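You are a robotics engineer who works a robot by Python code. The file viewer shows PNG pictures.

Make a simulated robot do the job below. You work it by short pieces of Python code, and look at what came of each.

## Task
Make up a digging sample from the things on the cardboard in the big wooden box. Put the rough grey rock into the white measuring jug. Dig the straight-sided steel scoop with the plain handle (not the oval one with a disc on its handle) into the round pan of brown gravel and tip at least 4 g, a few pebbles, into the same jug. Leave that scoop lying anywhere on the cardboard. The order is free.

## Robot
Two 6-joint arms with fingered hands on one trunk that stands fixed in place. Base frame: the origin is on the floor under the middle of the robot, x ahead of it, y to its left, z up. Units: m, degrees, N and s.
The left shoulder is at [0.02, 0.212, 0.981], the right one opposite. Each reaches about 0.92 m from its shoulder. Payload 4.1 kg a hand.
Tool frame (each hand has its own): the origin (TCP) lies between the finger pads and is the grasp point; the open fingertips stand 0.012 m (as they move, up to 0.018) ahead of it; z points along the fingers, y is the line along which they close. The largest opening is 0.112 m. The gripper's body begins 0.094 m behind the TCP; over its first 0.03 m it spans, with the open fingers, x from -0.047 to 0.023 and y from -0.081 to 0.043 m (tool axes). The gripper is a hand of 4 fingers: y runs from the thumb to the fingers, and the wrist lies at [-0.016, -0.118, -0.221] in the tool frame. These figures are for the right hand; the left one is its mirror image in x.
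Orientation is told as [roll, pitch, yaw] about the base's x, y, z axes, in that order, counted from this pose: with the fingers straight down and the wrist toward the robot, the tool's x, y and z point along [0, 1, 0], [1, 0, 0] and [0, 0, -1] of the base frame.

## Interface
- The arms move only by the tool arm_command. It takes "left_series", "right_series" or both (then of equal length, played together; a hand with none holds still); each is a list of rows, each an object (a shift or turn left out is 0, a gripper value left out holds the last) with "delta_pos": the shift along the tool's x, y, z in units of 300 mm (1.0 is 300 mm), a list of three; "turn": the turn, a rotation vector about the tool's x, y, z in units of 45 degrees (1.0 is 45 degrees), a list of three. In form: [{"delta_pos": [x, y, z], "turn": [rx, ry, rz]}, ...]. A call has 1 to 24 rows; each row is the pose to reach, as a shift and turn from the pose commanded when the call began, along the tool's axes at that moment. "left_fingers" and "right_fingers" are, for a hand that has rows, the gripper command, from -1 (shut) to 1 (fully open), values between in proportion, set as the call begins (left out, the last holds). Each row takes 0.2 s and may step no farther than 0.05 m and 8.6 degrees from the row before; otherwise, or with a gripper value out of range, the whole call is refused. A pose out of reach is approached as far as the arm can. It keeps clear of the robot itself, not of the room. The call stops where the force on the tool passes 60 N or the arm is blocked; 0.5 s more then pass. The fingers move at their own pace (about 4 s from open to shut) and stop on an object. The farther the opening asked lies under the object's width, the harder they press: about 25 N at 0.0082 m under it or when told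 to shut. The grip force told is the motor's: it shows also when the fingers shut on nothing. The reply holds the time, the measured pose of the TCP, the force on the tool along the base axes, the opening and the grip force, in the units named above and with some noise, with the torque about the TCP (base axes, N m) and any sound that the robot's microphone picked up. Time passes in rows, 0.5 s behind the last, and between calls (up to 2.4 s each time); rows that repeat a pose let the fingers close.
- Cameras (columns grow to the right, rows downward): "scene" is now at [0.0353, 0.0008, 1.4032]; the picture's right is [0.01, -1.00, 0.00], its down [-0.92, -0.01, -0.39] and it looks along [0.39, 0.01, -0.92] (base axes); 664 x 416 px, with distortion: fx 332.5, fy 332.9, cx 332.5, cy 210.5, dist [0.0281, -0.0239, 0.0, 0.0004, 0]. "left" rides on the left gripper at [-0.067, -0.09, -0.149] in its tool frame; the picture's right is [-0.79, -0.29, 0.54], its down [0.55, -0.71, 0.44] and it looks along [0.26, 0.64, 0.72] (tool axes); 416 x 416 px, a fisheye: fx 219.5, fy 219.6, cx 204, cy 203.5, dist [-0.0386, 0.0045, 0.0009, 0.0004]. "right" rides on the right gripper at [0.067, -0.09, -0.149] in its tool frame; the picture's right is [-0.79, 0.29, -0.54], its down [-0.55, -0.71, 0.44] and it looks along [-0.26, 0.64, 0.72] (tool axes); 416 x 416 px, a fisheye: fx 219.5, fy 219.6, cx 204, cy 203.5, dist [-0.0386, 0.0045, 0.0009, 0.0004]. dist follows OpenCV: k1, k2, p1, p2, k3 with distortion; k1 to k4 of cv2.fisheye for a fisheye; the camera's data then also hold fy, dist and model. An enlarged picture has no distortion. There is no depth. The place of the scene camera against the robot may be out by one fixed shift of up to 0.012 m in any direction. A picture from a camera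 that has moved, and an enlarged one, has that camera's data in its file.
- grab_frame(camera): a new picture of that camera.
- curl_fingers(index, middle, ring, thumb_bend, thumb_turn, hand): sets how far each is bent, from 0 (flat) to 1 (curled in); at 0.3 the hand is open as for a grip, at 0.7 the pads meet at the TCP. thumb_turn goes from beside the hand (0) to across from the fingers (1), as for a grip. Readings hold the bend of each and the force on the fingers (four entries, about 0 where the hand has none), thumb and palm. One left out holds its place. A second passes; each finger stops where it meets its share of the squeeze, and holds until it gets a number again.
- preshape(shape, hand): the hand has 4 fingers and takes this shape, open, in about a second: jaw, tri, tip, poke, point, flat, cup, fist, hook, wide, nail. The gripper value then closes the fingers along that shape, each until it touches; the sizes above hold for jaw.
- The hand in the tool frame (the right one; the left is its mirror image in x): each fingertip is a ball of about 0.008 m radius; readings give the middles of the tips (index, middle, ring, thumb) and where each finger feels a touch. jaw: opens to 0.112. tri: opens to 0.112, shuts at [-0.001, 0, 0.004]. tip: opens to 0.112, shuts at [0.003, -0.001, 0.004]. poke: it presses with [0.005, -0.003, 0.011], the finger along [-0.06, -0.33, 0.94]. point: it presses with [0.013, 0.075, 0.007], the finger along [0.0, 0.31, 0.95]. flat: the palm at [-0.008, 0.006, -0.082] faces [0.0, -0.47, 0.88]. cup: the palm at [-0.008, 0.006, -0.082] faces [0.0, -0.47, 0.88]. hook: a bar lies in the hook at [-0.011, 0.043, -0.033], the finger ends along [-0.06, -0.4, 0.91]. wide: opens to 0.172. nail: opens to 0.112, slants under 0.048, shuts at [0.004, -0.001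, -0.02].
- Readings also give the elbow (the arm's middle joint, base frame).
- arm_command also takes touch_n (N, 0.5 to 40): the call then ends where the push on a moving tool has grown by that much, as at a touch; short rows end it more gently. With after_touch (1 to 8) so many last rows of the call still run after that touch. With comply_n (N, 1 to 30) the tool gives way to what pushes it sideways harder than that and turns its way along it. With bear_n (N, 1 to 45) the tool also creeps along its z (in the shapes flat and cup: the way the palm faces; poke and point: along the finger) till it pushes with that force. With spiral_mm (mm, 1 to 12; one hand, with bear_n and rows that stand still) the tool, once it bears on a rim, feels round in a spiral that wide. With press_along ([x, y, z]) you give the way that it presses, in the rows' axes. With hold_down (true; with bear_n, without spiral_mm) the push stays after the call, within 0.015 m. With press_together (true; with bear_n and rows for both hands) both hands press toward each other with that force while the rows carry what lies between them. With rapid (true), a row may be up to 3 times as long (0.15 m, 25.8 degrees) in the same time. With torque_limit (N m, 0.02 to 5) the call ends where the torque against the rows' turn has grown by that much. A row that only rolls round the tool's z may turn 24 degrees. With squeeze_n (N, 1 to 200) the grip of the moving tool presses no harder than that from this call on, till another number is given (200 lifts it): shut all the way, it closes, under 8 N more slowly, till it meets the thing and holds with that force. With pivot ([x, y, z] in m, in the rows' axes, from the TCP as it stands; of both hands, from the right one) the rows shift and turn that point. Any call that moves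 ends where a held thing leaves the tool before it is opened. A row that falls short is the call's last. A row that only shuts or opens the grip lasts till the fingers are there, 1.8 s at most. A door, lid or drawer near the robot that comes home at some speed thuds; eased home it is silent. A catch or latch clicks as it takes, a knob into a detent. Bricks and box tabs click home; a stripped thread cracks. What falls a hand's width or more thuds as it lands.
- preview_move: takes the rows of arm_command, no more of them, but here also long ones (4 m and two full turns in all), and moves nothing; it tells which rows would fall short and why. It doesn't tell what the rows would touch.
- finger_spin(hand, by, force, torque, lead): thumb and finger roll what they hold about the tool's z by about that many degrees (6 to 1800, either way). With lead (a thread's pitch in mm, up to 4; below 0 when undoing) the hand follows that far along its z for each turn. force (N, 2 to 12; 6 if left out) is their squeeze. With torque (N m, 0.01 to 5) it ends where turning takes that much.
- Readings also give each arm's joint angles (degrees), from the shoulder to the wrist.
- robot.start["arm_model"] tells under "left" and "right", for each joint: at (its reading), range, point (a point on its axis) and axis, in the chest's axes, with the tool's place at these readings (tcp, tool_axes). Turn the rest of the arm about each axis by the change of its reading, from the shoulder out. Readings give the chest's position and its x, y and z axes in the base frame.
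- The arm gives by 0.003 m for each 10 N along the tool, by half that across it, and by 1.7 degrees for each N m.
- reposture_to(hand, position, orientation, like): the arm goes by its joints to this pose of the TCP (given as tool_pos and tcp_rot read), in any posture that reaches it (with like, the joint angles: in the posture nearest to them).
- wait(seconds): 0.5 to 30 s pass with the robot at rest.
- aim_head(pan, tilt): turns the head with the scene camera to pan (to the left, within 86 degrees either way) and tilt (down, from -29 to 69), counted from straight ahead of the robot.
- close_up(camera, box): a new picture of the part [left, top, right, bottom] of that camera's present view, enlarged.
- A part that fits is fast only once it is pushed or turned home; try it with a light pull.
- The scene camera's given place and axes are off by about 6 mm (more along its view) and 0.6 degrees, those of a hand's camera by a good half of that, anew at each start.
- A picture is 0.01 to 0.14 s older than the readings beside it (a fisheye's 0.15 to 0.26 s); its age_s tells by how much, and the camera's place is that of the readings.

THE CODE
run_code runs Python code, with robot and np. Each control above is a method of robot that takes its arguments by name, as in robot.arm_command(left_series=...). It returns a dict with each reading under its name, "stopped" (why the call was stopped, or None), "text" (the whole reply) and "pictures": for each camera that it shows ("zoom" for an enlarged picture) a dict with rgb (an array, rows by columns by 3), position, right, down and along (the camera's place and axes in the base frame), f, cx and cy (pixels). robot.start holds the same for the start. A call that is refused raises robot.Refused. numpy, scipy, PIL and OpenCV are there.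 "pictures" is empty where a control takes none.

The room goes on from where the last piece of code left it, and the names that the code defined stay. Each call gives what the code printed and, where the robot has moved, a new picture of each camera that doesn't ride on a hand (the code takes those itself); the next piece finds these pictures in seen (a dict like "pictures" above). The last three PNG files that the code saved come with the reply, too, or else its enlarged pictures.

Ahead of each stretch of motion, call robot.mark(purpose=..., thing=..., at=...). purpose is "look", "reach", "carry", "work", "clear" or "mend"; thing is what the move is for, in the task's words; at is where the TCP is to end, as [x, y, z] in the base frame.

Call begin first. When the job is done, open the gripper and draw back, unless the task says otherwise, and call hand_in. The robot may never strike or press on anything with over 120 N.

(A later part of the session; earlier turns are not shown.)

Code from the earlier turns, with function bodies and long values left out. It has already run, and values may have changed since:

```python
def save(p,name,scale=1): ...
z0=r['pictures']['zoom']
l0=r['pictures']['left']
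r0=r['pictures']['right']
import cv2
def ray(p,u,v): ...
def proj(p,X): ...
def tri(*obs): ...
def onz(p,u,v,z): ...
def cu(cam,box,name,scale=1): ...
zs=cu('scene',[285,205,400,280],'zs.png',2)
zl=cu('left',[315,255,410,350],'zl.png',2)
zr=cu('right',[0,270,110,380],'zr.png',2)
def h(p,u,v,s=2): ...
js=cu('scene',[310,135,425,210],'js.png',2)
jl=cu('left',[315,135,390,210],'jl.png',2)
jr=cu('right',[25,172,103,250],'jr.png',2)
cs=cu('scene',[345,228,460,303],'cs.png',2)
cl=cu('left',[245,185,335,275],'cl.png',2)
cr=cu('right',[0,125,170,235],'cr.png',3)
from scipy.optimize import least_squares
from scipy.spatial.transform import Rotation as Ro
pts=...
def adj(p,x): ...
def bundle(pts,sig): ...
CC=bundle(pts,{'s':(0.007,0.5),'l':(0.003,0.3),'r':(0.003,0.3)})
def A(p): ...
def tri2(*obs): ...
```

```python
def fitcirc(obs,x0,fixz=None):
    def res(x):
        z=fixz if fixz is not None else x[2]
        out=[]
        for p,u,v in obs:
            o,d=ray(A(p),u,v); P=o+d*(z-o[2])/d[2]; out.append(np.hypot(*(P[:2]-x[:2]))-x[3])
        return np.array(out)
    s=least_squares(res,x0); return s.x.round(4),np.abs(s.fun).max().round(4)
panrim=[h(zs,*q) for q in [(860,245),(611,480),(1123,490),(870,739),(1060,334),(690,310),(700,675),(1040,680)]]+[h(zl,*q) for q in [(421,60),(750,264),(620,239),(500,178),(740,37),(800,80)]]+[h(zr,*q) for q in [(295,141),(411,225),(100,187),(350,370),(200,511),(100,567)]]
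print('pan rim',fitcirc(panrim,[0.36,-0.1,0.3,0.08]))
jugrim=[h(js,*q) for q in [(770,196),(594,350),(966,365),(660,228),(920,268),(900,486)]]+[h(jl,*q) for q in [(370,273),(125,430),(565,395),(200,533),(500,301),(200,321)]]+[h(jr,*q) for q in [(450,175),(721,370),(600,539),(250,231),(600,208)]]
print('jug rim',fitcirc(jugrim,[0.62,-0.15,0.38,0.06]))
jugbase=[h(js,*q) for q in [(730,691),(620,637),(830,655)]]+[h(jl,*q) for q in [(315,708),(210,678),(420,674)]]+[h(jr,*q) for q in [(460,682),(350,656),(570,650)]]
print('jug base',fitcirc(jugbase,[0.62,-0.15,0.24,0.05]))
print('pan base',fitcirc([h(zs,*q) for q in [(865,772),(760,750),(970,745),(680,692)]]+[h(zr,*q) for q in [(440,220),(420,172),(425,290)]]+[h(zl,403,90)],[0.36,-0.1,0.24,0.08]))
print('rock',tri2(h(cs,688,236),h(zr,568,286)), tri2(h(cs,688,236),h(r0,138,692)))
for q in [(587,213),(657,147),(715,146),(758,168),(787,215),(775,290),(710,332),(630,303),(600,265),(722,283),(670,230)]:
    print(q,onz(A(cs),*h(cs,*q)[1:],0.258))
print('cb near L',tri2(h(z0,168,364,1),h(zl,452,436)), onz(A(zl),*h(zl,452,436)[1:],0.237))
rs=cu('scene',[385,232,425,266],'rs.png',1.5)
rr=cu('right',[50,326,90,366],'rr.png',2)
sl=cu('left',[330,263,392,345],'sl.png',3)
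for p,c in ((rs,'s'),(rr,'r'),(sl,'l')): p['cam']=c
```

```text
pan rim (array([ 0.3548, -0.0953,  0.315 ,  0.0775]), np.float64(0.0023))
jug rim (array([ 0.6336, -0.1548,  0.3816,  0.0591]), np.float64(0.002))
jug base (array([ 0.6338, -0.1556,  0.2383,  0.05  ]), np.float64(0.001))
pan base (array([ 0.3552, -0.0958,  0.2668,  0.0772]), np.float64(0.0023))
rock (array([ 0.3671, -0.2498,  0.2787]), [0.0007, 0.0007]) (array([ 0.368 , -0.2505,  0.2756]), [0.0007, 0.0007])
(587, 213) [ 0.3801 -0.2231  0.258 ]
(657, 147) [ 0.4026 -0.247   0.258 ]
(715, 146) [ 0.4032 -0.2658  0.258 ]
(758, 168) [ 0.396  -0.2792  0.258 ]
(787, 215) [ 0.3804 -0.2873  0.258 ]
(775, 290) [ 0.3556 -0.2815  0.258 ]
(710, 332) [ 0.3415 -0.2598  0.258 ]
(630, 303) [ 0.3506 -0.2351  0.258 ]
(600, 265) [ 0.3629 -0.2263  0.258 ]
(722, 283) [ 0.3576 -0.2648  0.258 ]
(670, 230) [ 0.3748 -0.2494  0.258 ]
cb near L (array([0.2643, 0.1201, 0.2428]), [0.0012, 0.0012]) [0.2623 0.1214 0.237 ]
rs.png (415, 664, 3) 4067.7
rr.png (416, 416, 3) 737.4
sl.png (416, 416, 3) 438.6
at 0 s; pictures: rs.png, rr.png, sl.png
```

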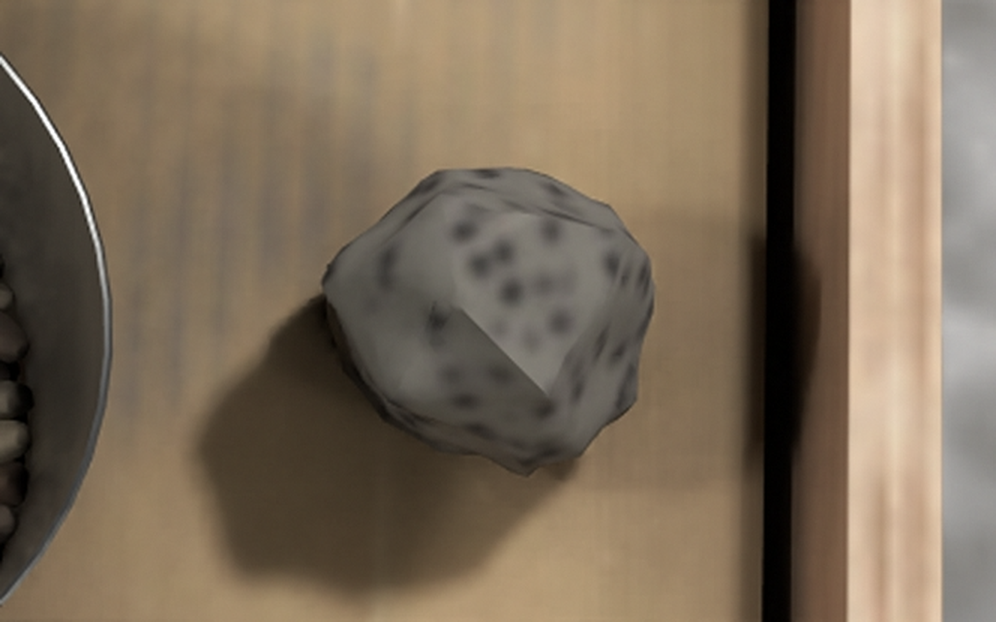

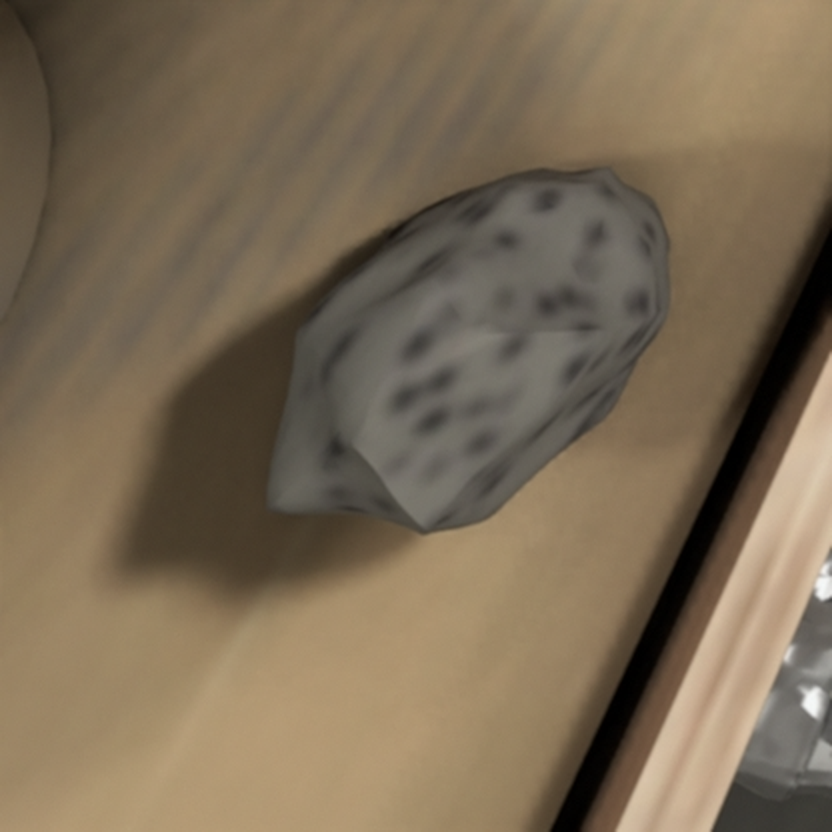

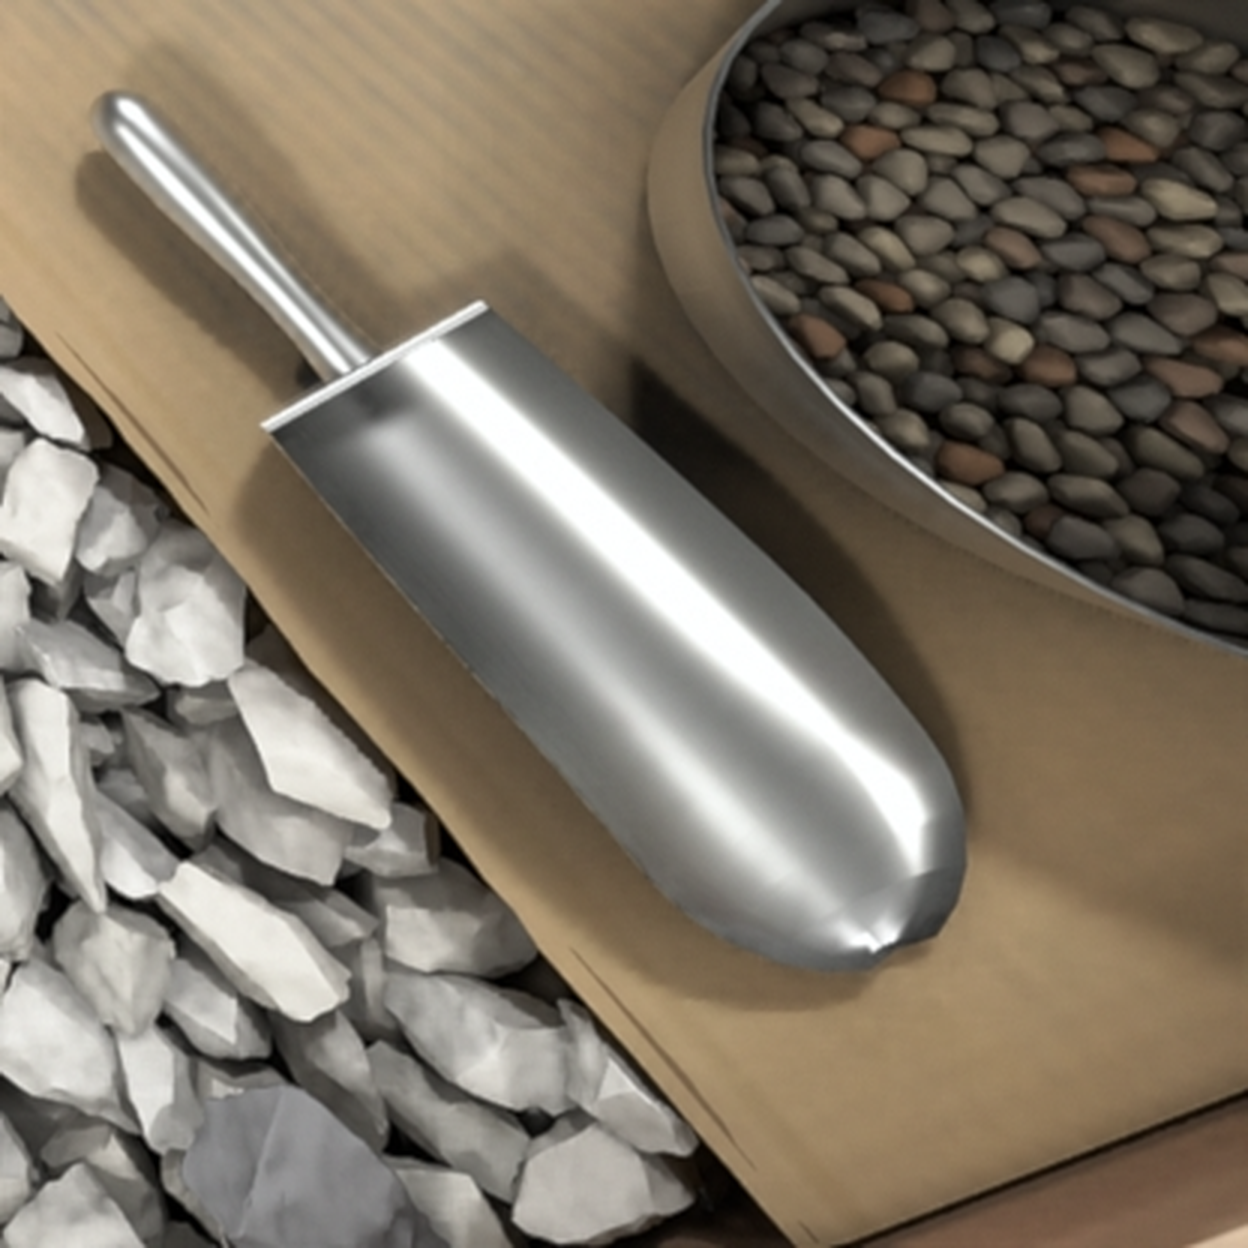

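```python
for a,b in [((547,393),(425,529)),((462,310),(355,447)),((512,291),(431,420)),((561,322),(481,442)),((464,230),(416,345)),((550,231),(511,347)),((611,265),(573,368)),((323,281),(298,338)),((323,281),(270,508)),((385,402),(270,508))]:
    print('rock',tri2(h(rs,*a,1.5),h(rr,*b)))
for a,b in [((845,404),(870,143)),((900,395),(907,88)),((952,488),(1130,146)),((915,488),(1100,181)),((775,547),(1050,367)),((770,524),(1010,341)),((680,563),(970,463)),((688,467),(820,336)),((748,472),(885,296)),((887,516),(1115,239)),((825,585),(1182,377)),((797,605),(1198,425))]:
    print('peb',tri2(h(zs,*a),h(sl,*b,3)))
print('sbL',tri2(h(zs,328,311),h(sl,263,426,3)),'sbR',tri2(h(zs,542,346),h(sl,484,303,3)))
print('hend c',tri2(h(zs,462,112),h(sl,118,116,3)))
print('tip',tri2(h(zs,380,746),h(sl,895,950,3)))
print('pan base',fitcirc([h(zs,*q) for q in [(865,772),(760,750),(970,745),(680,692)]]+[h(zr,*q) for q in [(440,220),(420,172)]]+[h(sl,647,190,3),h(sl,665,110,3)],[0.36,-0.1,0.24,0.08]))
AM=robot.start['arm_model']; CH=np.array(robot.start['chest position'])
R0=np.array([[0,1,0],[1,0,0],[0,0,-1.]]).T
def rpy2R(rpy): return Ro.from_euler('xyz',rpy,degrees=True).as_matrix()@R0
def R2rpy(R): return Ro.from_matrix(R@R0.T).as_euler('xyz',degrees=True)
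def fk(side,q,allp=False):
    m=AM[side]; R=np.eye(3); t=np.zeros(3); P=[]
    for i in range(7):
        ax=np.array(m['axis'][i]); p=np.array(m['point'][i]); P.append(R@p+t+CH)
        if np.linalg.norm(ax)<0.5: continue
        Ri=Ro.from_rotvec(ax/np.linalg.norm(ax)*np.radians(q[i]-m['at'][i])).as_matrix()
        t=R@(p-Ri@p)+t; R=R@Ri
    o=(R@np.array(m['tcp'])+t+CH, R@np.array(m['tool_axes']).T)
    return o+(P,) if allp else o
IDX=[0,1,3,4,5,6]
def ik(side,p,R,q0=None):
    m=AM[side]; q0=np.array(m['at'] if q0 is None else q0,float)
    lo=np.array(m['range'])[IDX,0]; hi=np.array(m['range'])[IDX,1]
    def res(x):
        q=np.zeros(7); q[IDX]=x; pp,RR=fk(side,q)
        return np.concatenate([(pp-p),0.2*Ro.from_matrix(RR@R.T).as_rotvec()])*100
    s=least_squares(res,np.clip(q0[IDX],lo+0.01,hi-0.01),bounds=(lo,hi),max_nfev=60)
    q=np.zeros(7); q[IDX]=s.x
    return q.round(1),round(float(np.linalg.norm(s.fun))/100,4)
np.set_printoptions(suppress=True,linewidth=160)
for side,yaw in (('left',-96),('right',84)):
    for tilt in (0,-7,-15,-25):
        for lean in (0,15,-15):
            R=Ro.from_euler('y',tilt,degrees=True).as_matrix()@Ro.from_euler('x',lean,degrees=True).as_matrix()@rpy2R([0,0,yaw])
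            print(side,tilt,lean,ik(side,np.array([0.465,0.036,0.265]),R))
hs=cu('scene',[420,95,540,185],'hs.png',2)
```

```text
rock (array([ 0.3458, -0.2558,  0.3001]), [0.0002, 0.0002])
rock (array([ 0.359 , -0.2387,  0.3092]), [0.0003, 0.0003])
rock (array([ 0.3628, -0.2485,  0.3088]), [0.0, 0.0])
rock (array([ 0.3586, -0.2585,  0.3033]), [0.0001, 0.0001])
rock (array([ 0.3739, -0.2401,  0.3107]), [0.0001, 0.0001])
rock (array([ 0.3739, -0.256 ,  0.3107]), [0.0001, 0.0001])
rock (array([ 0.3697, -0.2686,  0.3037]), [0.0001, 0.0001])
rock (array([ 0.3704, -0.2188,  0.2868]), [0.0011, 0.0011])
rock (array([ 0.3574, -0.2211,  0.3189]), [0.0101, 0.0101])
rock (array([ 0.3466, -0.2285,  0.2887]), [0.0009, 0.0009])
peb (array([ 0.3984, -0.093 ,  0.2601]), [0.0004, 0.0004])
peb (array([ 0.4023, -0.1111,  0.2583]), [0.0002, 0.0002])
peb (array([ 0.3719, -0.1275,  0.2579]), [0.0002, 0.0002])
peb (array([ 0.3705, -0.1151,  0.2612]), [0.0, 0.0])
peb (array([ 0.3508, -0.0704,  0.26  ]), [0.0, 0.0])
peb (array([ 0.3578, -0.069 ,  0.2626]), [0.0004, 0.0004])
peb (array([ 0.3453, -0.0403,  0.2593]), [0.0001, 0.0001])
peb (array([ 0.3759, -0.0428,  0.2629]), [0.0002, 0.0002])
peb (array([ 0.3751, -0.0617,  0.2606]), [0.0002, 0.0002])
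peb (array([ 0.3615, -0.1059,  0.2592]), [0.0004, 0.0004])
peb (array([ 0.3387, -0.086 ,  0.2597]), [0.0001, 0.0001])
peb (array([ 0.3319, -0.0775,  0.2616]), [0.0005, 0.0005])
sbL (array([0.423 , 0.0738, 0.2734]), [0.0001, 0.0001]) sbR (array([0.4163, 0.0047, 0.2614]), [0.0, 0.0])
hend c (array([0.5013, 0.0327, 0.2531]), [0.0003, 0.0003])
tip (array([0.2895, 0.0552, 0.2389]), [0.0013, 0.0013])
pan base (array([ 0.3552, -0.0951,  0.2544,  0.0745]), np.float64(0.001))
left 0 0 (array([  19. ,  118. ,    0. ,   50.1, -134.3,  -21.5,   21.6]), 0.0292)
left 0 15 (array([  7.2, 117.3,   0. ,  58.8, -97.6,  -2.2,  -5. ]), 0.0297)
left 0 -15 (array([  23.9,  118. ,    0. ,   50.7, -125.2,  -32. ,    8.6]), 0.0442)
left -7 0 (array([  17.4,  118. ,    0. ,   54.4, -114.9,  -18.2,   -0.1]), 0.0158)
left -7 15 (array([  7. , 118. ,   0. ,  57.2, -94.9,  -2.5,  -9.6]), 0.0099)
left -7 -15 (array([  23.7,  118. ,    0. ,   53.5, -116.5,  -30.8,   -4.7]), 0.0349)
left -15 0 (array([ 14.6, 118. ,   0. ,  58.6, -86.5, -18.4, -30.2]), 0.005)
left -15 15 (array([ -0.1, 118. ,   0. ,  56.4, -32.4,  -5.4, -67.7]), 0.0071)
left -15 -15 (array([  23.4,  118. ,    0. ,   56.7, -105.2,  -30.6,  -21.3]), 0.0267)
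left -25 0 (array([ 12. , 118. ,   0. ,  63.5, -56.7, -25.1, -63.1]), 0.0037)
left -25 15 (array([ -1.1, 118. ,   0. ,  60.4, -10.8, -17.9, -92. ]), 0.0089)
left -25 -15 (array([ 23.1, 118. ,   0. ,  60.8, -90.7, -32.5, -42.8]), 0.0218)
right 0 0 (array([  4.5, 118. ,   0. ,  58.5, -82.5, -16. ,  -6.3]), 0.0315)
right 0 15 (array([ 11.9, 118. ,   0. ,  59.2, -89.6, -27.7,  -5.4]), 0.0463)
right 0 -15 (array([ -2.6, 118. ,   0. ,  57.2, -81.8,  -2.9,  -1. ]), 0.0314)
right -7 0 (array([  2.4, 118. ,   0. ,  60.4, -64.2, -18.4, -26.2]), 0.0265)
right -7 15 (array([ 11.2, 118. ,   0. ,  61.2, -80.8, -29.3, -18.4]), 0.0415)
right -7 -15 (array([ -7.4, 118. ,   0. ,  56.7, -37.1,  -6.1, -43.4]), 0.031)
right -15 0 (array([  0.8, 118. ,   0. ,  63. , -47.6, -23.6, -45.5]), 0.0259)
right -15 15 (array([ 10.7, 118. ,   0. ,  63.6, -71.7, -32.2, -32.6]), 0.0394)
right -15 -15 (array([ -9.7, 118. ,   0. ,  58.3, -10.1, -13.9, -71.1]), 0.0314)
right -25 0 (array([  0.3, 118. ,   0. ,  66.7, -36.3, -31.9, -61.7]), 0.0315)
right -25 15 (array([ 10.5, 118. ,   0. ,  66.6, -63.1, -36.8, -48.2]), 0.042)
right -25 -15 (array([-10.2, 118. ,   0. ,  62.9,  -4.2, -25.3, -79.9]), 0.0367)
hs.png (415, 664, 3) 1541.2
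at 0 s; pictures: hs.png
```

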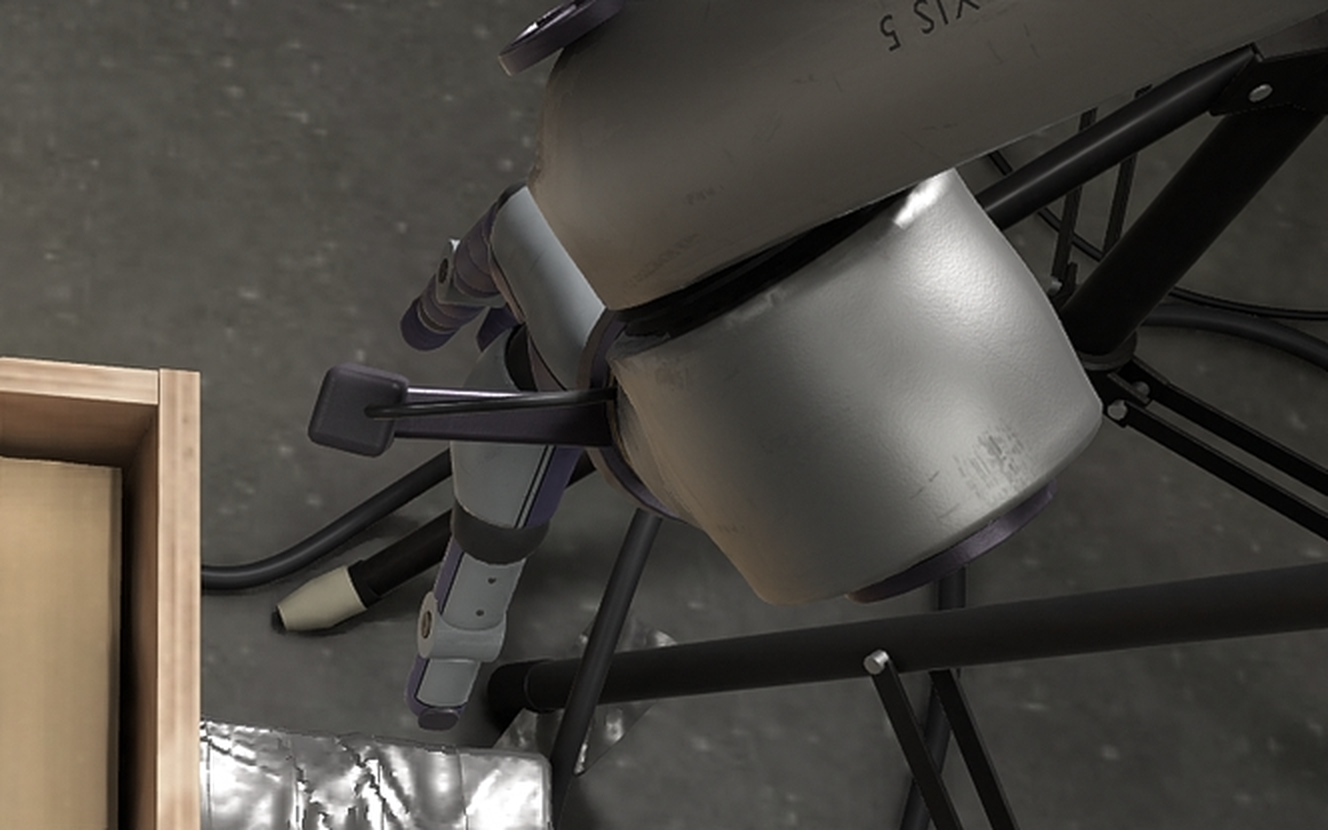

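```python
sr=cu('right',[0,235,40,350],'sr.png',3); sr['cam']='r'
ss=cu('scene',[300,208,345,277],'ss.png',2); ss['cam']='s'
G=np.array([0.465,0.036,0.26])
for side,yaw0 in (('left',-96),('left',84),('right',84),('right',-96)):
    print(side,yaw0)
    for tilt in (10,0,-5,-10,-15,-20,-30):
        row=[]
        for lean in (-10,0,5,10,15,20,30,45):
            R=Ro.from_euler('z',-6,degrees=True).as_matrix()@Ro.from_euler('y',tilt,degrees=True).as_matrix()@rpy2R([0,lean,yaw0+6])
            row.append(ik(side,G,R)[1])
        print(tilt,row)
```

```text
sr.png (416, 416, 3) 212.4
ss.png (415, 664, 3) 2002.5
left -96
10 [0.0592, 0.052, 0.0503, 0.05, 0.056, 0.0544, 0.0527, 0.0658]
0 [0.0429, 0.0324, 0.0294, 0.0281, 0.0268, 0.0256, 0.0298, 0.0495]
-5 [0.0358, 0.0232, 0.0188, 0.0158, 0.0141, 0.0148, 0.023, 0.0723]
-10 [0.0298, 0.0156, 0.0106, 0.008, 0.0095, 0.016, 0.0432, 0.0615]
-15 [0.0253, 0.0107, 0.0066, 0.0061, 0.0096, 0.0166, 0.0322, 0.0537]
-20 [0.0226, 0.009, 0.0061, 0.0066, 0.0099, 0.0154, 0.0271, 0.0502]
-30 [0.0229, 0.0128, 0.0117, 0.0129, 0.016, 0.0206, 0.0326, 0.0549]
left 84
10 [0.102, 0.0834, 0.0748, 0.0669, 0.0597, 0.0535, 0.044, 0.039]
0 [0.0954, 0.0748, 0.0653, 0.0563, 0.0482, 0.0409, 0.0298, 0.0245]
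-5 [0.0937, 0.0725, 0.0626, 0.0533, 0.0448, 0.0371, 0.0253, 0.0196]
-10 [0.0931, 0.0716, 0.0615, 0.0521, 0.0433, 0.0354, 0.0229, 0.0169]
-15 [0.0937, 0.0722, 0.0621, 0.0526, 0.0438, 0.0359, 0.0232, 0.0164]
-20 [0.0954, 0.0742, 0.0643, 0.055, 0.0464, 0.0386, 0.0262, 0.0188]
-30 [0.1021, 0.0823, 0.0732, 0.0647, 0.0568, 0.0498, 0.0383, 0.0285]
right 84
10 [0.0553, 0.0502, 0.0498, 0.051, 0.0535, 0.0571, 0.0668, 0.0877]
0 [0.043, 0.0357, 0.0344, 0.0348, 0.0368, 0.04, 0.0503, 0.0739]
-5 [0.0389, 0.0316, 0.0308, 0.0321, 0.0354, 0.0386, 0.0466, 0.0913]
-10 [0.0366, 0.0299, 0.0296, 0.0318, 0.0364, 0.044, 0.06, 0.0841]
-15 [0.0359, 0.03, 0.0302, 0.0326, 0.0371, 0.0437, 0.055, 0.0796]
-20 [0.0369, 0.0319, 0.0323, 0.0346, 0.0386, 0.0439, 0.0544, 0.0782]
-30 [0.0432, 0.0403, 0.0411, 0.0432, 0.0466, 0.0509, 0.0614, 0.0829]
right -96
10 [0.129, 0.1092, 0.0998, 0.091, 0.0827, 0.0751, 0.0624, 0.0513]
0 [0.1234, 0.1023, 0.0924, 0.0829, 0.0741, 0.066, 0.0526, 0.0416]
-5 [0.122, 0.1006, 0.0905, 0.0809, 0.0719, 0.0637, 0.0501, 0.0393]
-10 [0.1217, 0.1001, 0.0899, 0.0803, 0.0713, 0.0631, 0.0495, 0.0389]
-15 [0.1223, 0.1008, 0.0907, 0.0812, 0.0723, 0.0642, 0.0508, 0.0404]
-20 [0.1239, 0.1027, 0.0928, 0.0835, 0.0749, 0.067, 0.0542, 0.0443]
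-30 [0.13, 0.1101, 0.1009, 0.0923, 0.0845, 0.0774, 0.066, 0.0573]
at 0 s; pictures: sr.png, ss.png
```

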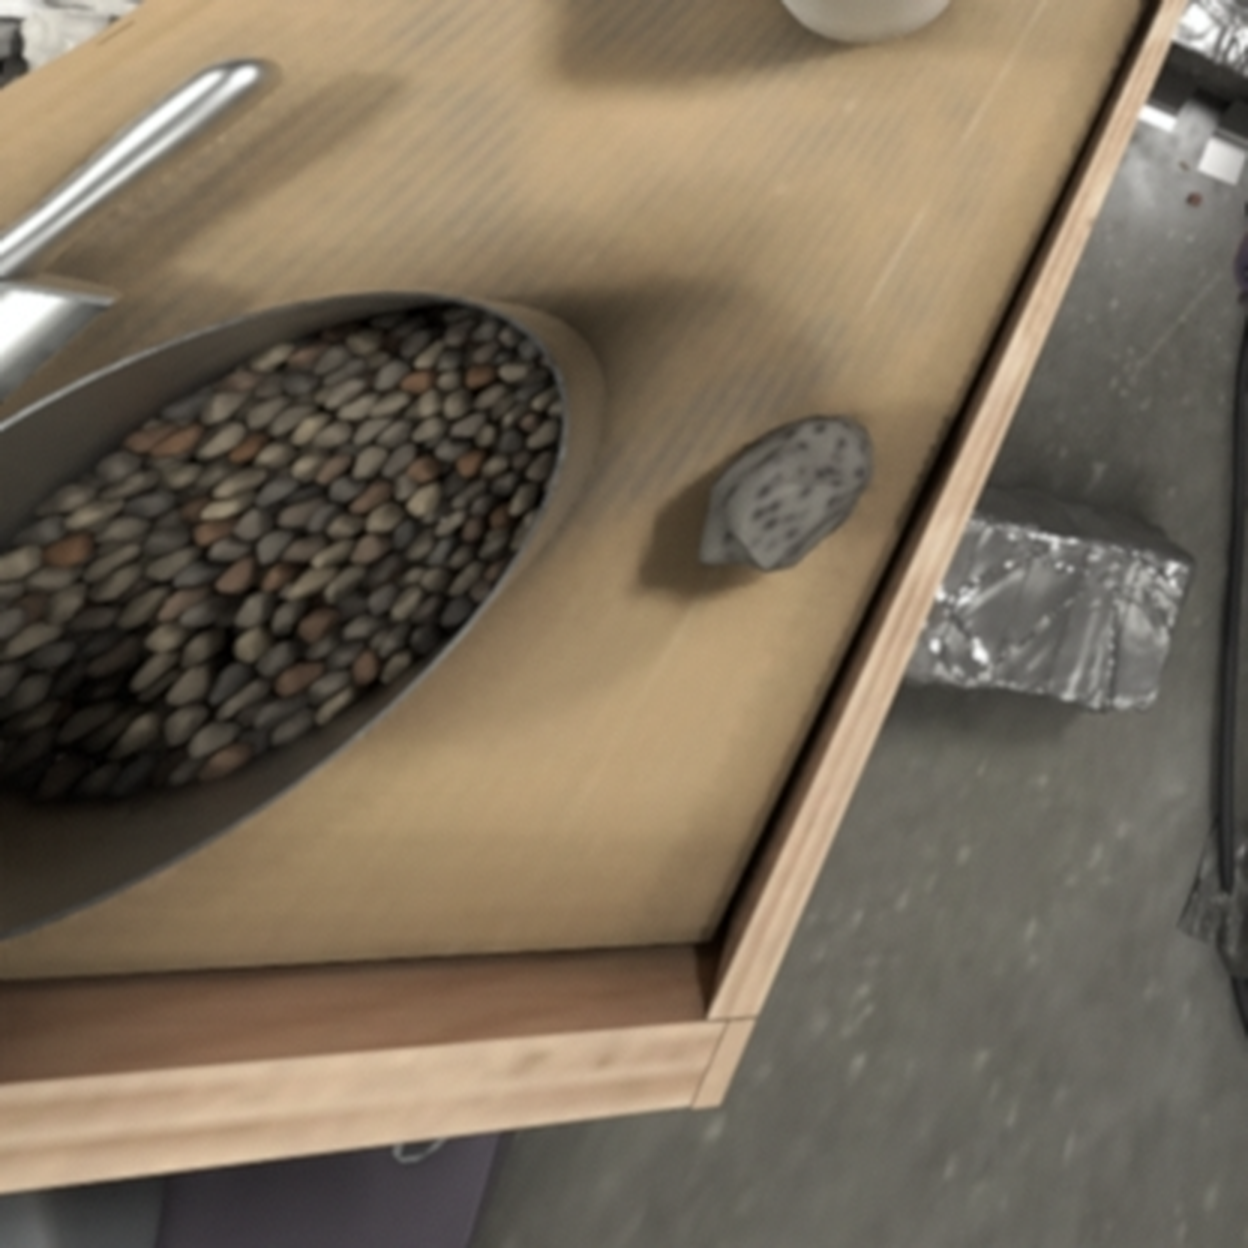

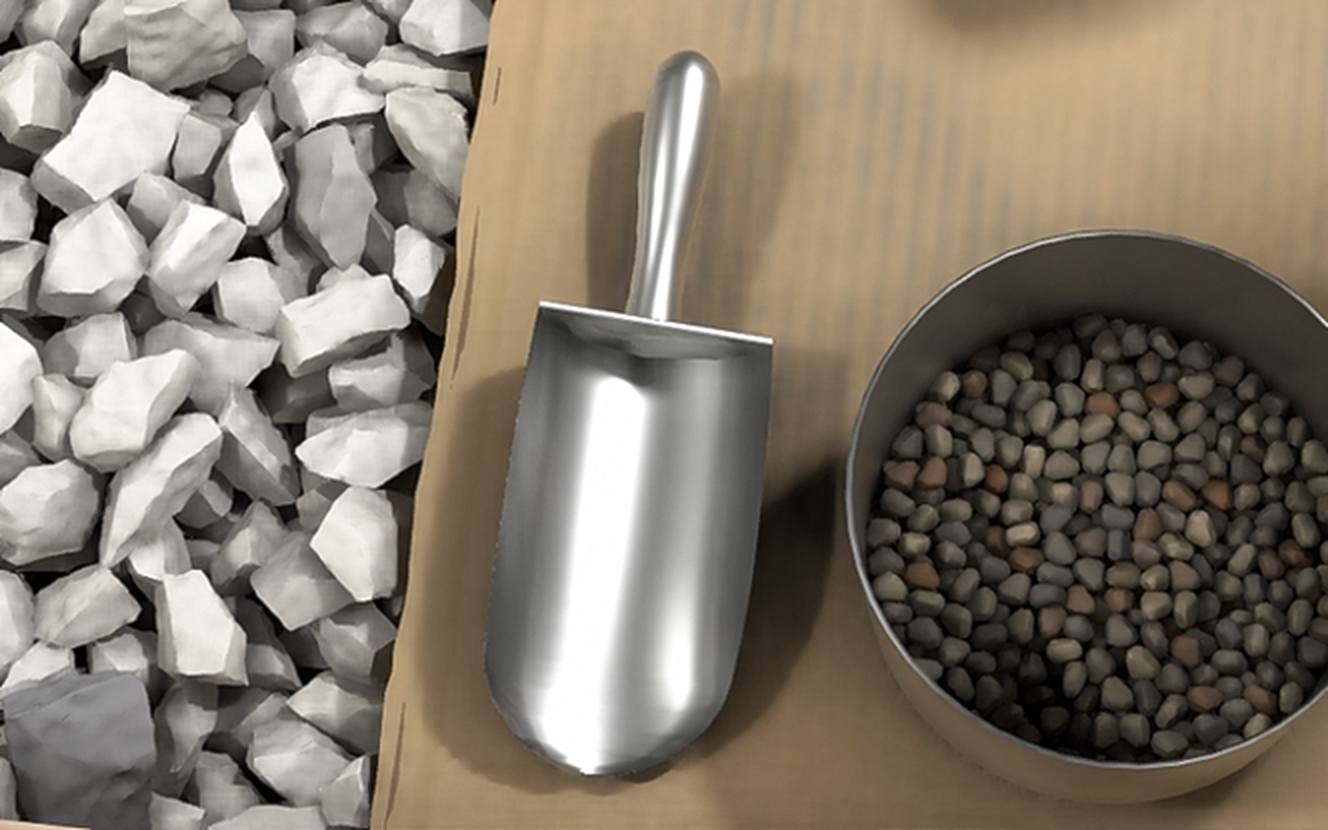

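```python
print('hend',tri2(h(ss,688,85),h(sl,120,120,3),h(sr,238,80,3)))
def plane(p,a,b,s):
    o,d1=ray(A(p),*h(p,*a,s)[1:]); _,d2=ray(A(p),*h(p,*b,s)[1:]); n=np.cross(d1,d2); n/=np.linalg.norm(n); return n,n@o
pl=[plane(ss,(688,85),(652,315),2),plane(sl,(120,120),(350,368),3),plane(sr,(238,80),(0,262),3)]
for x in (0.42,0.44,0.46,0.48,0.5):
    N=np.array([n[1:] for n,c in pl]); b=np.array([c-n[0]*x for n,c in pl]); s=np.linalg.lstsq(N,b,rcond=None)[0]; print(x,s.round(4),(N@s-b).round(4))
def rod(a,t):
    K=np.array([[0,-a[2],a[1]],[a[2],0,-a[0]],[-a[1],a[0],0]]); return np.eye(3)+np.sin(t)*K+(1-np.cos(t))*K@K
KM={s:dict(ax=[np.array(AM[s]['axis'][i])/np.linalg.norm(AM[s]['axis'][i]) for i in IDX],p=[np.array(AM[s]['point'][i]) for i in IDX],at=np.radians(np.array(AM[s]['at'])[IDX]),lo=np.radians(np.array(AM[s]['range'])[IDX,0]),hi=np.radians(np.array(AM[s]['range'])[IDX,1]),tcp=np.array(AM[s]['tcp']),T=np.array(AM[s]['tool_axes']).T) for s in AM}
def fkJ(side,x):
    m=KM[side]; R=np.eye(3); t=np.zeros(3); P=[]; W=[]
    for i in range(6):
        P.append(R@m['p'][i]+t+CH); W.append(R@m['ax'][i])
        Ri=rod(m['ax'][i],x[i]-m['at'][i]); t=R@(m['p'][i]-Ri@m['p'][i])+t; R=R@Ri
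    p=R@m['tcp']+t+CH; W=np.array(W); P=np.array(P)
    return p,R@m['T'],np.vstack([np.cross(W,p-P).T,0.2*W.T]),P
def ik(side,p,R,q0=None,n=120):
    m=KM[side]; x=m['at'].copy() if q0 is None else np.radians(np.array(q0,float)[IDX])
    for it in range(n):
        pp,RR,J,_=fkJ(side,x); e=np.concatenate([p-pp,0.2*cv2.Rodrigues(R@RR.T)[0].ravel()]); en=np.linalg.norm(e)
        if en<5e-5: break
        lam=1e-5+0.05*en
        dx=np.linalg.solve(J.T@J+lam*np.eye(6),J.T@e)
        blk=((x>=m['hi']-1e-9)&(dx>0))|((x<=m['lo']+1e-9)&(dx<0))
        if blk.any():
            J[:,blk]=0; dx=np.linalg.solve(J.T@J+lam*np.eye(6),J.T@e)
        mx=np.abs(dx).max()
        if mx<1e-5: break
        x=np.clip(x+dx*min(1,0.25/mx),m['lo'],m['hi'])
    q=np.zeros(7); q[IDX]=np.degrees(x); return q.round(1),round(float(en),4)
def ikall(side,p,R):
    out=[]
    for q5 in (-150,-90,-30,30,90,150):
        for q6 in (-30,30):
            best=None
            for q7 in range(-170,171,20):
                RR=fkJ(side,np.radians([0,110,60,q5,q6,q7]))[1]; c=np.trace(RR@R.T)
                if best is None or c>best[0]: best=(c,q7)
            q,e=ik(side,p,R,[0,110,0,60,q5,q6,best[1]],60)
            if not any(np.abs(q-o[0]).max()<4 for o in out): out.append((q,e))
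    return sorted(out,key=lambda o:(round(o[1],3),o[0][1]))
import time; t0=time.time()
for side,yaw0 in (('left',-96),('right',84),('left',84)):
    print(side,yaw0)
    for tilt in (0,-7,-15):
        for lean in (0,10,20):
            R=Ro.from_euler('z',-6,degrees=True).as_matrix()@Ro.from_euler('y',tilt,degrees=True).as_matrix()@rpy2R([0,lean,yaw0+6])
            print(tilt,lean,ikall(side,G,R)[:2])
print(time.time()-t0)
```

```text
hend (array([0.4979, 0.0333, 0.2624]), [0.0012, 0.0017, 0.0014])
0.42 [0.0427 0.2565] [ 0.0008 -0.0006 -0.0003]
0.44 [0.0403 0.2579] [ 0.0009 -0.0007 -0.0003]
0.46 [0.0379 0.2592] [ 0.001  -0.0007 -0.0004]
0.48 [0.0355 0.2606] [ 0.0012 -0.0008 -0.0004]
0.5 [0.0331 0.2619] [ 0.0013 -0.0009 -0.0004]
left -96
0 0 [(array([  18.8,  118. ,    0. ,   51.4, -130.4,  -20.2,   17.7]), 0.0324), (array([   6.1,  118. ,    0. ,   35.5,   30.3,   29.5, -128.7]), 0.0415)]
0 10 [(array([  13.8,  118. ,    0. ,   54.9, -123. ,   -9.3,   13.9]), 0.0281), (array([   0.9,  118. ,    0. ,   39.4,   17. ,   21.6, -112.7]), 0.0351)]
0 20 [(array([  3. , 118. ,   0. ,  57.7, -83.7,   2.5, -15.8]), 0.0256), (array([  14.3,  118. ,    0. ,   49.6, -164. ,   -8.8,   53.5]), 0.0351)]
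-7 0 [(array([  17.4,  118. ,    0. ,   55.2, -110.9,  -18.1,   -4.1]), 0.0199), (array([   7.5,  118. ,    0. ,   36.8,   37.8,   26.6, -140.6]), 0.0325)]
-7 10 [(array([ 10.7, 118. ,   0. ,  57. , -97.6,  -8.3, -11.2]), 0.0118), (array([   1.9,  118. ,    0. ,   40.7,   25.6,   17. , -124.7]), 0.0255)]
-7 20 [(array([  5.5, 118. ,   0. ,  57.2, -96.4,   1.1,  -7.1]), 0.0134), (array([ 11.7, 118. ,   0. ,  46. , 164. ,  -7.7,  85.7]), 0.0276)]
-15 0 [(array([ 15.5, 118. ,   0. ,  58.9, -86.8, -19.6, -30.7]), 0.0107), (array([  10. ,  118. ,    0. ,   38.5,   49.8,   24.2, -158.5]), 0.0255)]
-15 10 [(array([  6.2, 118. ,   0. ,  59.4, -55.4, -12.1, -52.1]), 0.0061), (array([   4.6,  118. ,    0. ,   41.6,   44.7,   13.3, -149.2]), 0.0185)]
-15 20 [(array([ -2.1, 118. ,   0. ,  54.5,  -9.8,  -5.1, -88.8]), 0.0166), (array([  12.1,  118. ,    0. ,   54.5, -164. ,    4. ,   51.7]), 0.0201)]
right 84
0 0 [(array([  4.4, 118. ,   0. ,  58.8, -80.7, -15.9,  -8.1]), 0.0357), (array([  -0.5,  118. ,    0. ,   39.4,   47. ,   19.9, -128.4]), 0.05)]
0 10 [(array([ -0.3, 118. ,   0. ,  57.8, -79.8,  -7.3,  -4.5]), 0.0348), (array([  -6.9,  118. ,    0. ,   42.5,   26.9,   12.6, -104. ]), 0.0484)]
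0 20 [(array([ -3.2, 118. ,   0. ,  57.4, -91.9,   1.1,  10.2]), 0.04), (array([  3.6, 118. ,   0. ,  45.9, 164. ,  -8.1, 107. ]), 0.0537)]
-7 0 [(array([  2. , 118. ,   0. ,  60.5, -62.5, -17.9, -27.5]), 0.0307), (array([   0.8,  118. ,    0. ,   40.8,   58.6,   17.1, -144.7]), 0.0437)]
-7 10 [(array([ -4. , 118. ,   0. ,  58.3, -50.2,  -9.3, -33.2]), 0.0318), (array([  -6.2,  118. ,    0. ,   43.4,   39.8,    8.4, -120.3]), 0.042)]
-7 20 [(array([   0.2,  118. ,    0. ,   56.8, -127.5,    3.8,   40.6]), 0.0391), (array([  -2.3,  118. ,    0. ,   56.8, -104.2,    2.5,   19.7]), 0.0397)]
-15 0 [(array([ -0. , 118. ,   0. ,  62.8, -45. , -22.4, -47.2]), 0.03), (array([   3.6,  118. ,    0. ,   42.8,   77.6,   15.8, -170.5]), 0.0401)]
-15 10 [(array([ -6.9, 118. ,   0. ,  59.8, -23.8, -15.2, -60. ]), 0.0326), (array([  -1.8,  118. ,    0. ,   43.4,   74.9,    6.4, -162.7]), 0.0384)]
-15 20 [(array([   3. ,  118. ,    0. ,   57.6, -164. ,   11.6,   73.8]), 0.0407), (array([ -1. , 118. ,   0. ,  44.2, 111.2,  -1.6, 160.1]), 0.0435)]
left 84
0 0 [(array([  -8.5,  118. ,    0. ,   66.2,  -95.8,   47. , -172. ]), 0.0627), (array([ -9.9, 118. ,   0. ,  60.4, -82.7,  45.9, 172. ]), 0.0661)]
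0 10 [(array([  -5.2,  118. ,    0. ,   65.3,  -98.7,   41.2, -172. ]), 0.044), (array([ -6.4, 118. ,   0. ,  62.9, -91.6,  40.4, 172. ]), 0.0463)]
0 20 [(array([  -1. ,  118. ,    0. ,   64.4, -102.5,   34.5, -172. ]), 0.0291), (array([ -2.4, 118. ,   0. ,  61.6, -92.9,  33.8, 172. ]), 0.0351)]
-7 0 [(array([  -7.8,  118. ,    0. ,   67.6, -101.2,   47.9, -165.8]), 0.0597), (array([ -9.8, 118. ,   0. ,  59.5, -82.8,  45.5, 172. ]), 0.0716)]
-7 10 [(array([  -4.1,  118. ,    0. ,   66.7, -105.4,   42.3, -165.7]), 0.0399), (array([ -6.5, 118. ,   0. ,  59.3, -85.1,  39.5, 172. ]), 0.0526)]
-7 20 [(array([   0.4,  118. ,    0. ,   65.5, -110.4,   35.6, -165.8]), 0.0231), (array([ -2.5, 118. ,   0. ,  59.2, -88.3,  32.7, 172. ]), 0.0364)]
-15 0 [(array([  -6.2,  118. ,    0. ,   70.5, -110.3,   50.3, -155.3]), 0.0607), (array([ -8. , 118. ,   0. ,  46.8,  92.2, -44.7,  -6.6]), 0.0722)]
-15 10 [(array([  -1.8,  118. ,    0. ,   70. , -117.6,   45.5, -153.8]), 0.0413), (array([ -5.1, 118. ,   0. ,  46.8,  90.2, -38.2,  -7.1]), 0.0526)]
-15 20 [(array([   3.7,  118. ,    0. ,   69. , -126.8,   39.7, -151.8]), 0.0252), (array([ -1.5, 118. ,   0. ,  46.5,  88.1, -30.8,  -8.3]), 0.0359)]
2.347987651824951
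at 0 s; pictures: none, as the robot has not moved
```

```python
from scipy.optimize import minimize
def minz_free(side,x,y):
    m=KM[side]; best=None
    for q5 in (-90,90):
        x0=np.radians([0,117,58,q5,-10*np.sign(-q5),0])
        s=minimize(lambda q:fkJ(side,q)[0][2],x0,constraints={'type':'eq','fun':lambda q:fkJ(side,q)[0][:2]-[x,y]},bounds=list(zip(m['lo'],m['hi'])),method='SLSQP',options={'maxiter':300,'ftol':1e-9})
        if best is None or s.fun<best.fun: best=s
    return round(best.fun,4),R2rpy(fkJ(side,best.x)[1]).round(0),np.degrees(best.x).round(0)
for side,x,y in [('left',0.44,0.04),('left',0.465,0.037),('left',0.49,0.034),('left',0.36,0.05),('right',0.44,0.04),('right',0.465,0.037),('right',0.367,-0.25)]:
    print(side,x,y,minz_free(side,x,y))
def minz(side,x,y,R,q0):
    lo,hi=0.2,0.34; q=q0
    q,e=ik(side,np.array([x,y,hi]),R,q)
    if e>3e-4: return 9,q
    z=hi
    while z>0.2:
        q2,e=ik(side,np.array([x,y,z-0.02]),R,q)
        if e>2e-4: break
        z-=0.02; q=q2
    lo,hi=z-0.02,z
    for i in range(6):
        mid=(lo+hi)/2; q2,e=ik(side,np.array([x,y,mid]),R,q)
        if e>2e-4: lo=mid
        else: hi=mid; q=q2
    return round(hi,4),q
def Rg(tilt,lean,dyaw=0,yaw0=-90): return Ro.from_euler('z',-6.5,degrees=True).as_matrix()@Ro.from_euler('y',tilt,degrees=True).as_matrix()@rpy2R([0,lean,yaw0+dyaw])
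for x,y in ((0.45,0.039),(0.47,0.0365)):
  print(x)
  for tilt in (-4,-8,-12,-16,-20,-25):
    print(tilt,[minz('left',x,y,Rg(tilt,lean),[10,105,0,68,-80,-15,-25])[0] for lean in (-5,0,5,10,15,20)])
```

```text
left 0.44 0.04 (np.float64(0.2549), array([  26.,   36., -176.]), array([  12.,  118.,   65.,  -90.,    0., -113.]))
left 0.465 0.037 (np.float64(0.262), array([  25.,   39., -177.]), array([  10.,  118.,   62.,  -90.,    0., -113.]))
left 0.49 0.034 (np.float64(0.2704), array([  25.,   41., -177.]), array([   9.,  118.,   59.,  -90.,    0., -113.]))
left 0.36 0.05 (np.float64(0.2395), array([  27.,   27., -174.]), array([  17.,  118.,   72.,  -90.,    0., -113.]))
right 0.44 0.04 (np.float64(0.282), array([ -26.,   39., -173.]), array([   0.,  118.,   66.,  -90.,    0., -113.]))
right 0.465 0.037 (np.float64(0.287), array([ -25.,   41., -173.]), array([   1.,  118.,   63.,  -90.,    0., -113.]))
right 0.367 -0.25 (np.float64(0.1876), array([-21.,  30., 149.]), array([  42.,  118.,   61.,  -90.,    0., -113.]))
0.45
-4 [0.2987, 0.29, 0.2844, 0.2825, 0.2994, 9]
-8 [0.2884, 0.2787, 0.2709, 0.2653, 0.2659, 9]
-12 [0.28, 0.27, 0.2634, 0.2619, 0.2662, 9]
-16 [0.2747, 0.2656, 0.2616, 0.2619, 0.2662, 0.2903]
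-20 [0.2719, 0.2647, 0.2619, 0.2628, 0.2669, 0.2734]
-25 [0.2719, 0.2662, 0.2644, 0.2659, 0.2697, 0.2756]
0.47
-4 [0.3125, 0.3037, 0.2981, 0.2959, 9, 0.3303]
-8 [0.3013, 0.2916, 0.2847, 0.2812, 0.2816, 9]
-12 [0.2916, 0.2812, 0.2731, 0.2691, 0.2716, 9]
-16 [0.2844, 0.2744, 0.2684, 0.2675, 0.2719, 9]
-20 [0.2803, 0.2719, 0.2678, 0.2678, 0.2719, 0.2794]
-25 [0.2787, 0.2722, 0.2694, 0.2703, 0.2737, 0.2797]
at 0 s; pictures: none, as the robot has not moved
```

```python
PAN=np.array([0.355,-0.0953]); JUG=np.array([0.6337,-0.155]); ZC=0.238
def Rs(az,pitch,roll=0): return Ro.from_euler('ZYX',[az,pitch,roll],degrees=True).as_matrix()   # scoop frame: x forward, z up; pitch>0 tip down
S_R0=Rs(173.7,0,-10); S_tip0=np.array([0.2895,0.0585,0.239])
print('normal',S_R0[:,2])
def grasp_rel(Gp,GR): return S_R0.T@(Gp-S_tip0), S_R0.T@GR
gp,gR=grasp_rel(np.array([0.448,0.0393,0.2615]),Rg(-12,10))
print(gp,gR.round(2))
def tool_of(tip,R): return np.array(tip)+R@gp, R@gR
for roll in (-20,0,20):
  print('roll',roll)
  for az in range(90,301,15):
    row=[]
    for s,pitch,z in ((-0.01,55,0.243),(0.02,45,0.243),(0.06,35,0.243),(0.06,20,0.28)):
        d=np.array([np.cos(np.radians(az)),np.sin(np.radians(az))])
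        p,R=tool_of([*(PAN+s*d),z],Rs(az,pitch,roll))
        row.append(ikall('left',p,R)[0][1])
    print(az,row)
```

```text
normal [-0.01905516 -0.17259951  0.98480775]
[-0.15964971 -0.00224161  0.02245184] [[-0.98 -0.03 -0.21]
 [-0.03  1.   -0.  ]
 [ 0.21  0.   -0.98]]
roll -20
90 [0.008, 0.0, 0.0, 0.0]
105 [0.0038, 0.0, 0.0, 0.0]
120 [0.008, 0.0, 0.0, 0.0]
135 [0.0175, 0.0059, 0.0, 0.0]
150 [0.0288, 0.0161, 0.0081, 0.0]
165 [0.0392, 0.0254, 0.017, 0.0]
180 [0.047, 0.0326, 0.0241, 0.0]
195 [0.0486, 0.034, 0.0254, 0.0]
210 [0.0504, 0.036, 0.0277, 0.0]
225 [0.0528, 0.0385, 0.0303, 0.0]
240 [0.0568, 0.0421, 0.0338, 0.0]
255 [0.0623, 0.0469, 0.0383, 0.0]
270 [0.0686, 0.0526, 0.0435, 0.0]
285 [0.0747, 0.0581, 0.0487, 0.0007]
300 [0.0796, 0.0627, 0.0531, 0.0044]
roll 0
90 [0.0422, 0.0365, 0.0339, 0.0331]
105 [0.0272, 0.021, 0.018, 0.0204]
120 [0.0146, 0.0069, 0.0024, 0.0052]
135 [0.0084, 0.0, 0.0, 0.0]
150 [0.0111, 0.0007, 0.0, 0.0]
165 [0.0207, 0.0096, 0.003, 0.0]
180 [0.034, 0.0219, 0.0154, 0.0]
195 [0.0474, 0.0344, 0.0278, 0.0]
210 [0.0573, 0.044, 0.0376, 0.0]
225 [0.0581, 0.0461, 0.0403, 0.0056]
240 [0.0592, 0.0476, 0.0423, 0.0076]
255 [0.062, 0.0501, 0.0447, 0.0103]
270 [0.0673, 0.0547, 0.049, 0.0129]
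285 [0.0747, 0.0615, 0.0553, 0.017]
300 [0.0831, 0.0695, 0.0629, 0.0232]
roll 20
90 [0.0894, 0.0868, 0.086, 0.0857]
105 [0.072, 0.0697, 0.0687, 0.071]
120 [0.0539, 0.0514, 0.0502, 0.0535]
135 [0.0369, 0.0336, 0.0319, 0.0342]
150 [0.0239, 0.0194, 0.0171, 0.0147]
165 [0.019, 0.0133, 0.0109, 0.0]
180 [0.0241, 0.0178, 0.0161, 0.0]
195 [0.0377, 0.031, 0.0301, 0.0]
210 [0.0569, 0.0494, 0.0486, 0.014]
225 [0.0755, 0.0675, 0.0663, 0.0316]
240 [0.0815, 0.075, 0.0742, 0.0471]
255 [0.0813, 0.0756, 0.0753, 0.0527]
270 [0.0827, 0.0767, 0.0764, 0.054]
285 [0.0876, 0.081, 0.0804, 0.0558]
300 [0.0958, 0.0885, 0.0875, 0.0606]
at 0 s; pictures: none, as the robot has not moved
```

```python
last=robot.start
CMD={s:(np.array(last[s+'_tool_pos']),rpy2R(last[s+'_tcp_rot'])) for s in ('left','right')}
def rows_of(side,poses):
    p0,Rc=CMD[side]
    return [{'delta_pos':[float(v) for v in Rc.T@(np.array(p)-p0)/0.3],'turn':[float(v) for v in np.degrees(Ro.from_matrix(Rc.T@R).as_rotvec())/45]} for p,R in poses]
def prev(side,poses):
    r=robot.preview_move(**{side+'_series':rows_of(side,poses)}); return r
R=Rg(-14,8)
r=prev('left',[([0.448,0.039,z],R) for z in (0.4,0.3,0.28,0.27,0.265,0.26,0.255,0.25,0.24)])
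print(r)
```

```text
{'stopped': None, 'text': 'left hand would fall short: row 7, 8, 9 (row 7: joint 2 at its end (1 is at the shoulder); short by 0.005 m and 0.0 degrees; no clear posture reaches the last pose from here)\nleft fingertips at the last pose, as now bent (base frame): [[0.433, -0.021, 0.224], [0.455, -0.024, 0.23], [0.476, -0.027, 0.239], [0.454, 0.103, 0.246]]', 'left hand would fall short': 'row 7, 8, 9 (row 7: joint 2 at its end (1 is at the shoulder); short by 0.005 m and 0.0 degrees; no clear posture reaches the last pose from here)', 'left fingertips at the last pose, as now bent (base frame)': [[0.433, -0.021, 0.224], [0.455, -0.024, 0.23], [0.476, -0.027, 0.239], [0.454, 0.103, 0.246]], 'pictures': {}}
at 0 s; pictures: scene
```

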